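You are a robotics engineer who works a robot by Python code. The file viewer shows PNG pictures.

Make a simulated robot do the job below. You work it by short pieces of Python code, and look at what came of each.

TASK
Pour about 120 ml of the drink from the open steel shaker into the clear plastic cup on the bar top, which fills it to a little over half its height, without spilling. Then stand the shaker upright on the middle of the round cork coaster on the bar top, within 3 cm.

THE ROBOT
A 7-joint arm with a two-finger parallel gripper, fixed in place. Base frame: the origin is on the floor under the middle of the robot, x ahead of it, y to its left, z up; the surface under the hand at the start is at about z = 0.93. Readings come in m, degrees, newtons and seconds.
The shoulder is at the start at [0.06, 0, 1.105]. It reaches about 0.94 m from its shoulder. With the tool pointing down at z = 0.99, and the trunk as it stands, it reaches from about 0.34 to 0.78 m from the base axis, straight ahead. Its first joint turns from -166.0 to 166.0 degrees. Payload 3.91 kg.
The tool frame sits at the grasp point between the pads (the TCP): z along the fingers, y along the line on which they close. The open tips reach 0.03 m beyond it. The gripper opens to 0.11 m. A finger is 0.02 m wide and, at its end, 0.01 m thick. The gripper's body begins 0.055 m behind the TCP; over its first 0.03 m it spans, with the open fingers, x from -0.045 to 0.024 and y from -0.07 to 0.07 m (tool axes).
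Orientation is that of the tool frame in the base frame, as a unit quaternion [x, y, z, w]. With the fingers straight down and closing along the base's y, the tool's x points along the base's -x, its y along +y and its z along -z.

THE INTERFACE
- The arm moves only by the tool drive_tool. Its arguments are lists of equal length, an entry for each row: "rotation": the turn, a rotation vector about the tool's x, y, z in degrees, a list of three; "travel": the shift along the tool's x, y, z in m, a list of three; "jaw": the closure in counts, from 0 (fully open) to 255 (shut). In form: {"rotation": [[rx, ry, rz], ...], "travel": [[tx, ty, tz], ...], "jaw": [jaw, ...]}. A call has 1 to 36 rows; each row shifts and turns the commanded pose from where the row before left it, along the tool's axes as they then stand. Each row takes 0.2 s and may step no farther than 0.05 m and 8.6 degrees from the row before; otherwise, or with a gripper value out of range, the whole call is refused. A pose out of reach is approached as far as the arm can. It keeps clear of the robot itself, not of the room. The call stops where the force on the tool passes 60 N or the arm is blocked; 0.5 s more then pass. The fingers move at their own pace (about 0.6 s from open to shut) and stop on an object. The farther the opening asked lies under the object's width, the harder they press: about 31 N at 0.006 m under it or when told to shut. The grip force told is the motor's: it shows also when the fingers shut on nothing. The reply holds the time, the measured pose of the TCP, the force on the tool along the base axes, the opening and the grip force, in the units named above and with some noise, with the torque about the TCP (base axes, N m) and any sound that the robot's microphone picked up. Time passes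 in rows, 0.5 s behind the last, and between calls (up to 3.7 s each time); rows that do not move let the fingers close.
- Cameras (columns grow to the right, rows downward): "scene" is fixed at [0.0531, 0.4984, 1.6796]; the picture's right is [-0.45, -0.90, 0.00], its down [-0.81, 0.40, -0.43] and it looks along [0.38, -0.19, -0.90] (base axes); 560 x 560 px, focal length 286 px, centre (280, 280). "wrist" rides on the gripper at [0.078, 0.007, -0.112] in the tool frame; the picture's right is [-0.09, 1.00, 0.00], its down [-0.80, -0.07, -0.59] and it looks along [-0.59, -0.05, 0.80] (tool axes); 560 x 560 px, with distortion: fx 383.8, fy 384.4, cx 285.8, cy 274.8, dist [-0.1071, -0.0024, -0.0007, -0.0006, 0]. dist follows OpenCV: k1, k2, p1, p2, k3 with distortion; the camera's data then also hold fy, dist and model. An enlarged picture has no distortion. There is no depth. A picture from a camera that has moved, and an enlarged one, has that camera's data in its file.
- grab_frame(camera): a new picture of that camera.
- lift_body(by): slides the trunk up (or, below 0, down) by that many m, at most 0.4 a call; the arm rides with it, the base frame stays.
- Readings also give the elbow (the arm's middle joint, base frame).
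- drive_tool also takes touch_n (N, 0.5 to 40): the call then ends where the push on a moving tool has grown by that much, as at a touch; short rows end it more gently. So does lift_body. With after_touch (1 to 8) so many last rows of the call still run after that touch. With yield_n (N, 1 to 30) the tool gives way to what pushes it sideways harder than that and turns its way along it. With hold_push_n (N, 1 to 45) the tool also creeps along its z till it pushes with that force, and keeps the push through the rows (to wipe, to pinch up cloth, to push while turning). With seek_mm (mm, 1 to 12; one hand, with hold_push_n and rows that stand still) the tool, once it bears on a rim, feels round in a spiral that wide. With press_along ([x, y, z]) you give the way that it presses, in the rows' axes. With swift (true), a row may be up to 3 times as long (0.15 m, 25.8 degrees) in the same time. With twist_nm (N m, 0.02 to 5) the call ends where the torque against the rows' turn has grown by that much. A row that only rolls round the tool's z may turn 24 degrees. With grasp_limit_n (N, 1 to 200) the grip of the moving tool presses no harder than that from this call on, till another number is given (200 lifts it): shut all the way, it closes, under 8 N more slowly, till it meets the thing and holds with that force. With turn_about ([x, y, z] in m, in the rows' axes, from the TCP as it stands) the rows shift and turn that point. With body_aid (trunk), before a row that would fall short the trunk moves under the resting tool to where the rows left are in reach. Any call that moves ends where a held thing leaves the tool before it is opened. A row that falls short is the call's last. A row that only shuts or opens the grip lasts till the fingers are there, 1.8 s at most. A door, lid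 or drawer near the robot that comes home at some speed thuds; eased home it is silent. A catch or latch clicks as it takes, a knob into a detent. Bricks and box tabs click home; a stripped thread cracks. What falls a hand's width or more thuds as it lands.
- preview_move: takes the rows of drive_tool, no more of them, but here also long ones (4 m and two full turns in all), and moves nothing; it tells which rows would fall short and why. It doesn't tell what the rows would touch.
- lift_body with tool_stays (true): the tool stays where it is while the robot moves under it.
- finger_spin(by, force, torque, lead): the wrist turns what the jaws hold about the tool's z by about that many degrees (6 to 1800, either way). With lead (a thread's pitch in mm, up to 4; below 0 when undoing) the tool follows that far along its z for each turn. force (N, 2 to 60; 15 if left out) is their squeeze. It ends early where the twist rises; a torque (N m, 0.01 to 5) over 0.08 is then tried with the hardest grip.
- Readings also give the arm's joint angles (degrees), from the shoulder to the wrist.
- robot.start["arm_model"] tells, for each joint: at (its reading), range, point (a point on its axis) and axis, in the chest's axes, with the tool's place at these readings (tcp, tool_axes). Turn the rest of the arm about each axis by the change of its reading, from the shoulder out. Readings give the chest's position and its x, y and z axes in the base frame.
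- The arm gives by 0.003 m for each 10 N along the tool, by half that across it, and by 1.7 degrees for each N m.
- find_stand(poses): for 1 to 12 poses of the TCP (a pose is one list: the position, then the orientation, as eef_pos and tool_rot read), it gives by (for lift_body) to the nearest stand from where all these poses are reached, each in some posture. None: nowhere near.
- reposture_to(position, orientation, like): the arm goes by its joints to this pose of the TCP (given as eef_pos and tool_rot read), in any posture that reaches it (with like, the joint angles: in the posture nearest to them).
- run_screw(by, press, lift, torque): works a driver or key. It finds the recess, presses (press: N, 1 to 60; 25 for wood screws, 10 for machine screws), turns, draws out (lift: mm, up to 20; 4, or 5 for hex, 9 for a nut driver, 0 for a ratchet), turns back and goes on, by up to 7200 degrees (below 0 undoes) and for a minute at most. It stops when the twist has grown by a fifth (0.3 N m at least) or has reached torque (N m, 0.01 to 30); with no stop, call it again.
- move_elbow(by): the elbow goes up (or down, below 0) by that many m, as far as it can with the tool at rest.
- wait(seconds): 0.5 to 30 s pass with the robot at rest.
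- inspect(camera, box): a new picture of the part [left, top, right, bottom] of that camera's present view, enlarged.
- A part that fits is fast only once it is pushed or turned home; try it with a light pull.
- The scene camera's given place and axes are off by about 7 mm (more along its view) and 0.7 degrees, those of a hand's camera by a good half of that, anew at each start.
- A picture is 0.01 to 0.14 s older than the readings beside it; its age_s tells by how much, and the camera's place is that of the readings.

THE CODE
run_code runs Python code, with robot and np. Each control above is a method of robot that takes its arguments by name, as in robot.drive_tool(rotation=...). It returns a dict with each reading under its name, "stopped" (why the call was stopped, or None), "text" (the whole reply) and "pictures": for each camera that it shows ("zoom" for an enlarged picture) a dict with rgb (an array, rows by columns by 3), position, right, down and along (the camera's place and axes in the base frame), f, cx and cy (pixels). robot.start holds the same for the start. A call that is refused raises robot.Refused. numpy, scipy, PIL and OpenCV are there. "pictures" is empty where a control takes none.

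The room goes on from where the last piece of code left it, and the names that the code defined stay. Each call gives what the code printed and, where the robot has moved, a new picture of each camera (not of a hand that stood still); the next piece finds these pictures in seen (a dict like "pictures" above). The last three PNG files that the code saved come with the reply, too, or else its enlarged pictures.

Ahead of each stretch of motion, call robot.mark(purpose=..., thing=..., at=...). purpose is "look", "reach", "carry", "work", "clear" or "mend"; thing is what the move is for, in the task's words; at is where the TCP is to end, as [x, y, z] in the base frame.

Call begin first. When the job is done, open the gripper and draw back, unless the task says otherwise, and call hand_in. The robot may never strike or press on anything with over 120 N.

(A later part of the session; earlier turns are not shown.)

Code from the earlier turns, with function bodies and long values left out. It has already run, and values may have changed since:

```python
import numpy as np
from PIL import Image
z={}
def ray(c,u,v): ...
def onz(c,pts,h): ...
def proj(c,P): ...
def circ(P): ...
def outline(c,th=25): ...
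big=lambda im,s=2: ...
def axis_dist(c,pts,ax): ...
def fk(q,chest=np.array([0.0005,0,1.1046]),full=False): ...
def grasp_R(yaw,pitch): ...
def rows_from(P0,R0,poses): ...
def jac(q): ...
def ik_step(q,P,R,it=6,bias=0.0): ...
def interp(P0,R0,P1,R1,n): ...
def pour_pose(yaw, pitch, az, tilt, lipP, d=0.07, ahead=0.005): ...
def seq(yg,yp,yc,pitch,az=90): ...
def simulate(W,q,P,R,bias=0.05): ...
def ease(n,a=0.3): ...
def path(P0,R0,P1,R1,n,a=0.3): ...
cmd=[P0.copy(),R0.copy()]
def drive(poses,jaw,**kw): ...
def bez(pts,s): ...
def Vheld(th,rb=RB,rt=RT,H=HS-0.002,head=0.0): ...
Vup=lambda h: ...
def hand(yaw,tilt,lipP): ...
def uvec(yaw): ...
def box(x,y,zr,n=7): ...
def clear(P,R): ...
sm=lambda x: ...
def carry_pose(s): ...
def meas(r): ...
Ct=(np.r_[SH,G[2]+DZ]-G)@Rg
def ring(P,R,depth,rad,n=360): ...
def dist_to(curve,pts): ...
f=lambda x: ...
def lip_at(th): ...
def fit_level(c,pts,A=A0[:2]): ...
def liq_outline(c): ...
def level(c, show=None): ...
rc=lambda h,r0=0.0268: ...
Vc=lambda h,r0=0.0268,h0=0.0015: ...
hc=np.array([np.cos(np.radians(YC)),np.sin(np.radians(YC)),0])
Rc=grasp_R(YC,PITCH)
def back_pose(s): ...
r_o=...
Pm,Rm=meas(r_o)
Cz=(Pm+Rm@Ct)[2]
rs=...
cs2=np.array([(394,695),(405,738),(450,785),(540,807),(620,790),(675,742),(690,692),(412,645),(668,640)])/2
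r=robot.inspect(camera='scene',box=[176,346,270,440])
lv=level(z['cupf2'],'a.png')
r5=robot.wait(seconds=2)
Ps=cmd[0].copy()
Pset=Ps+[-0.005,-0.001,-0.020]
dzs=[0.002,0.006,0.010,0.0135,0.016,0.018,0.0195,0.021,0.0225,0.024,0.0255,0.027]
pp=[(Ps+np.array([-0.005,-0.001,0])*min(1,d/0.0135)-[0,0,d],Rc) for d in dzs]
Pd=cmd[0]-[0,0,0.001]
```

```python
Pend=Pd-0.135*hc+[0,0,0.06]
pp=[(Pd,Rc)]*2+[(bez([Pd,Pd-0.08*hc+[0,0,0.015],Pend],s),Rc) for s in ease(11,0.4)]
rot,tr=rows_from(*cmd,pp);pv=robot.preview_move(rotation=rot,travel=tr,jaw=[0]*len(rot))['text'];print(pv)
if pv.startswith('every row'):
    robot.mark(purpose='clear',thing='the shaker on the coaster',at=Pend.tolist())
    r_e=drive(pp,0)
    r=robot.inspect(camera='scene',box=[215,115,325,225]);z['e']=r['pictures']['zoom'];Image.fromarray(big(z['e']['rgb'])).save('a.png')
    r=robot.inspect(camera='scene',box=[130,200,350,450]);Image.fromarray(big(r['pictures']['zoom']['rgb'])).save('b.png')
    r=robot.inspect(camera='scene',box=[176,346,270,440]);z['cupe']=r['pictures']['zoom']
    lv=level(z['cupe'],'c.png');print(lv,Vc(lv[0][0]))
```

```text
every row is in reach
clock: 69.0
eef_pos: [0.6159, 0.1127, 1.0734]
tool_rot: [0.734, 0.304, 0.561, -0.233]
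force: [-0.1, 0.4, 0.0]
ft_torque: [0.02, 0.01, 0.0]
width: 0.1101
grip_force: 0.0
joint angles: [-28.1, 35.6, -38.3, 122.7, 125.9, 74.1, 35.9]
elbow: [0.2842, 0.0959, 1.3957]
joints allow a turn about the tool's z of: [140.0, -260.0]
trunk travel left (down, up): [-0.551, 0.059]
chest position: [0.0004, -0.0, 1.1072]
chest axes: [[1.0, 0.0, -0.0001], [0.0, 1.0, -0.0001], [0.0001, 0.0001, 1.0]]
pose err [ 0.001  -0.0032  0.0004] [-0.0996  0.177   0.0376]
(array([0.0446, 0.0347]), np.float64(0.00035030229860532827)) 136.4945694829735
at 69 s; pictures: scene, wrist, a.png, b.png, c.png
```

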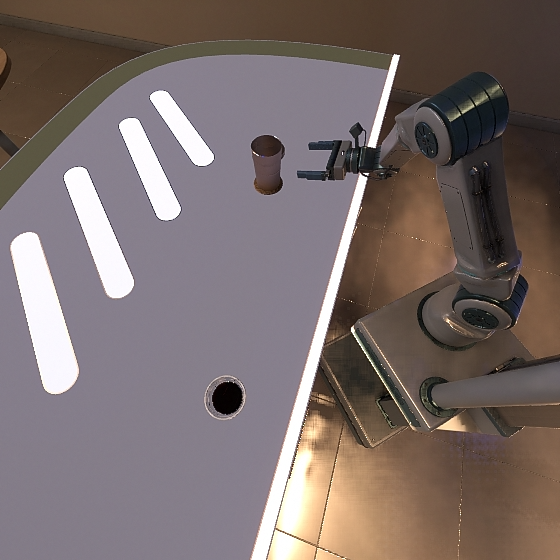

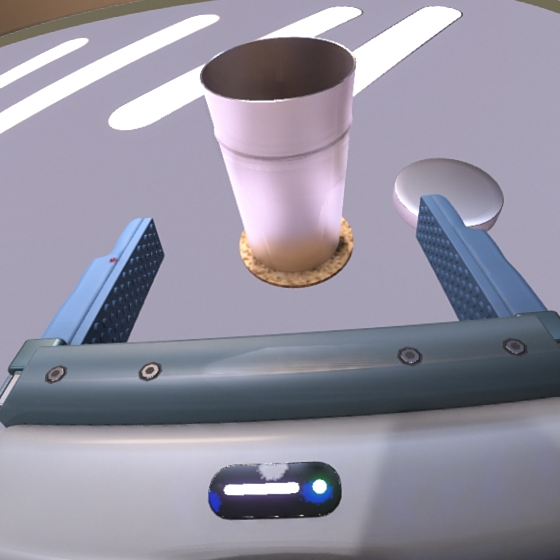

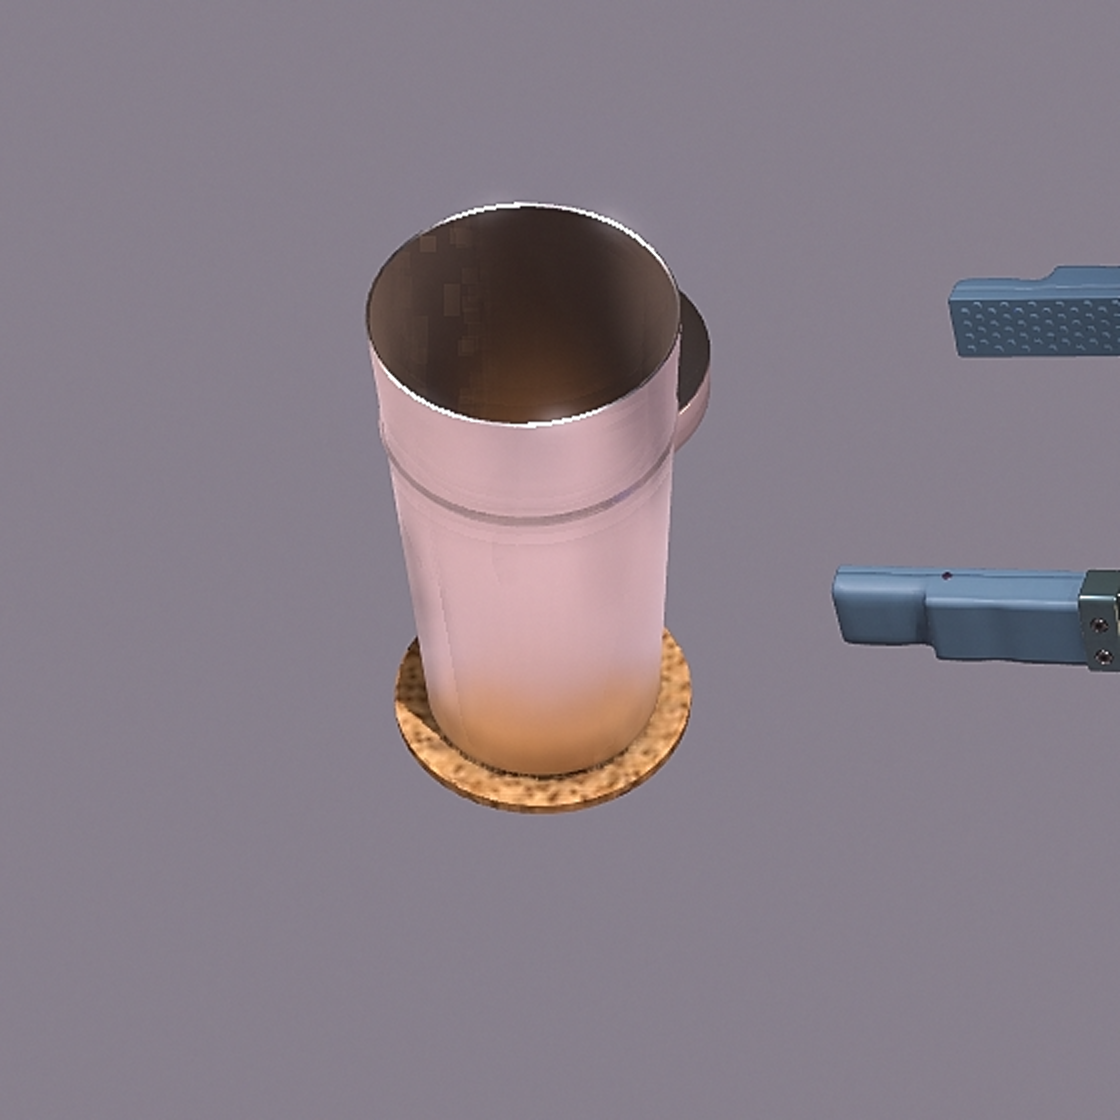

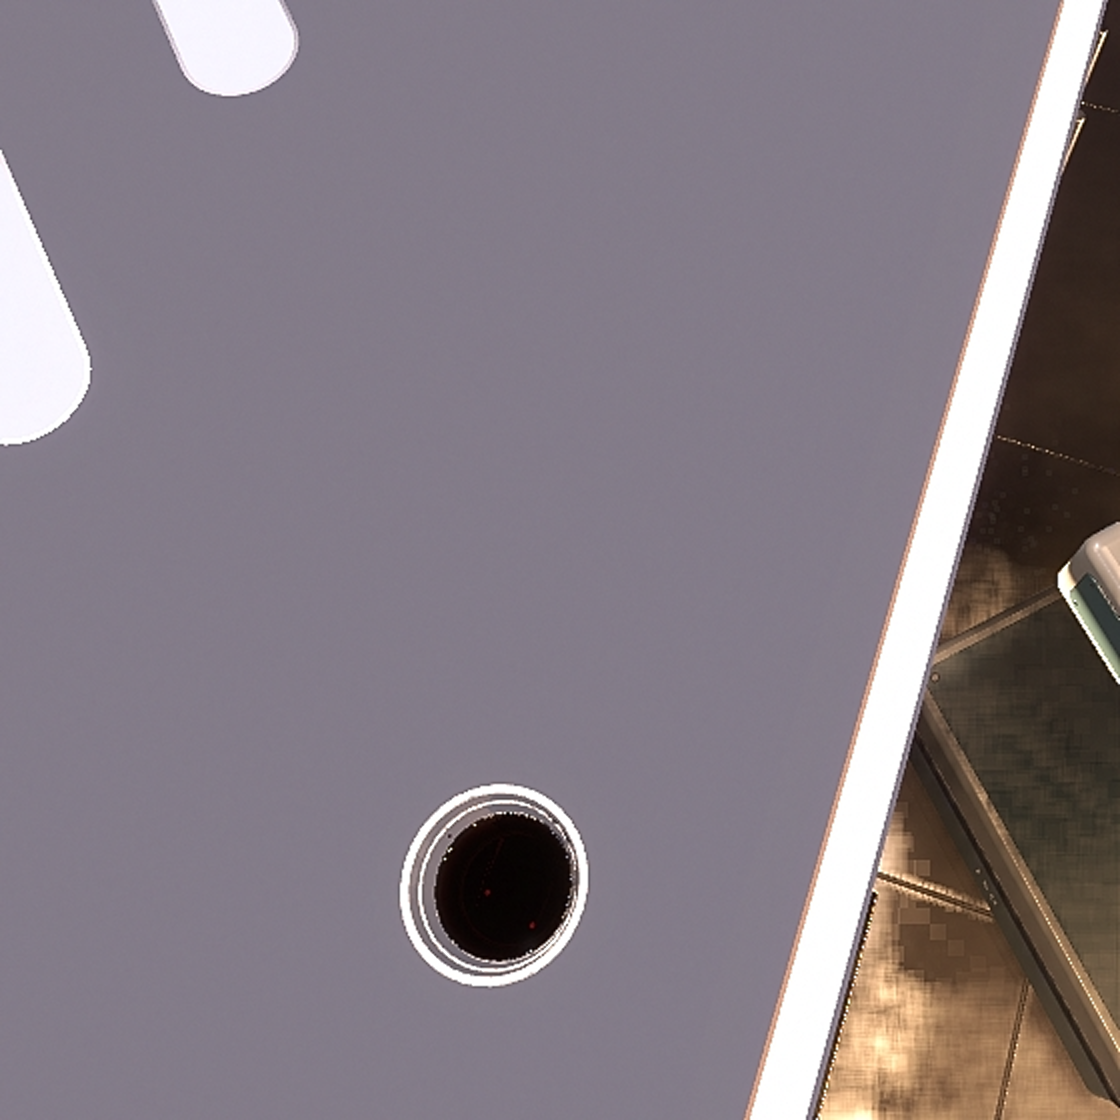

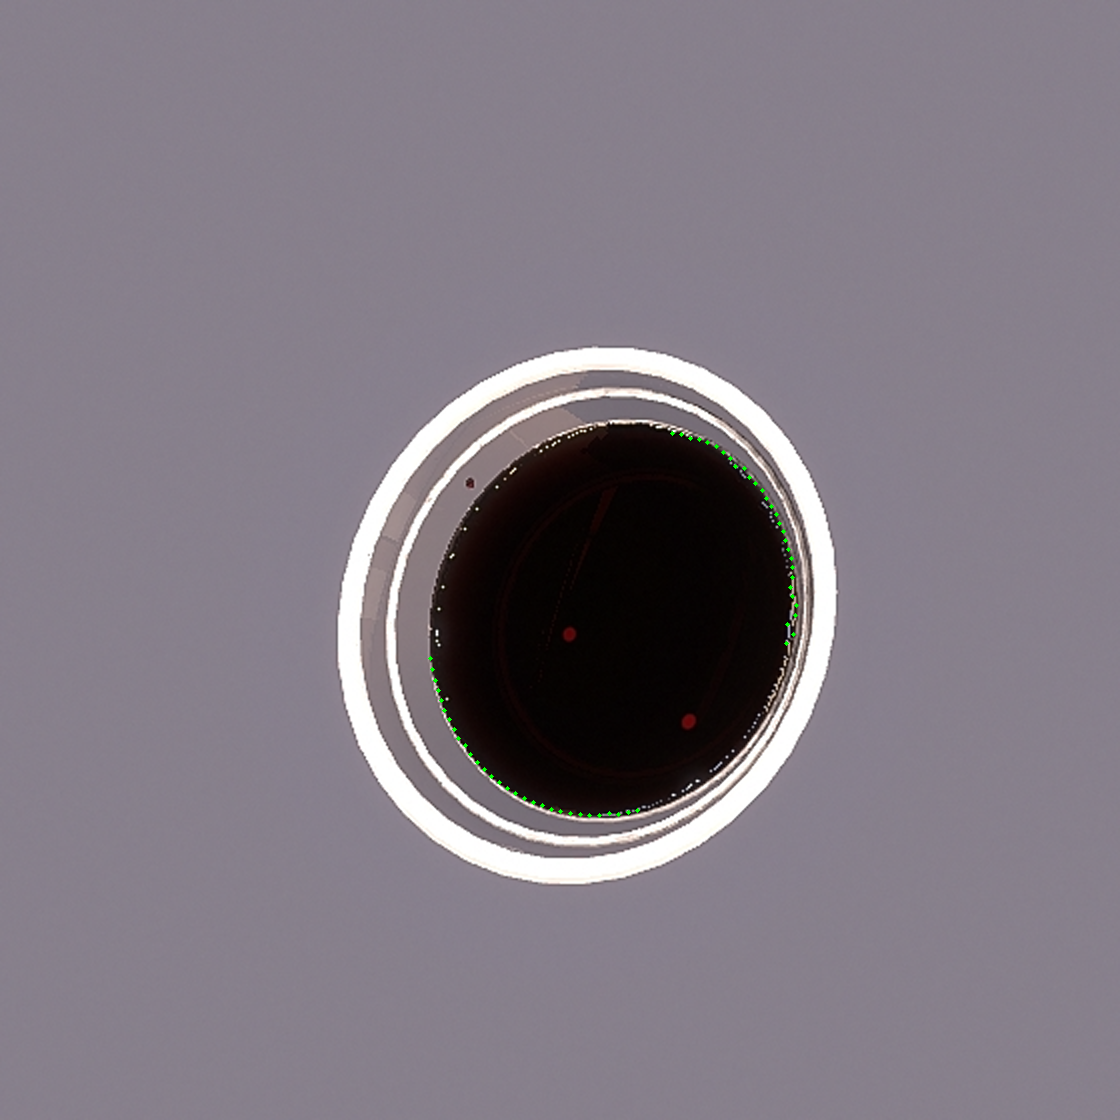

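Request:
hand_in()

```text
Handed in.
```

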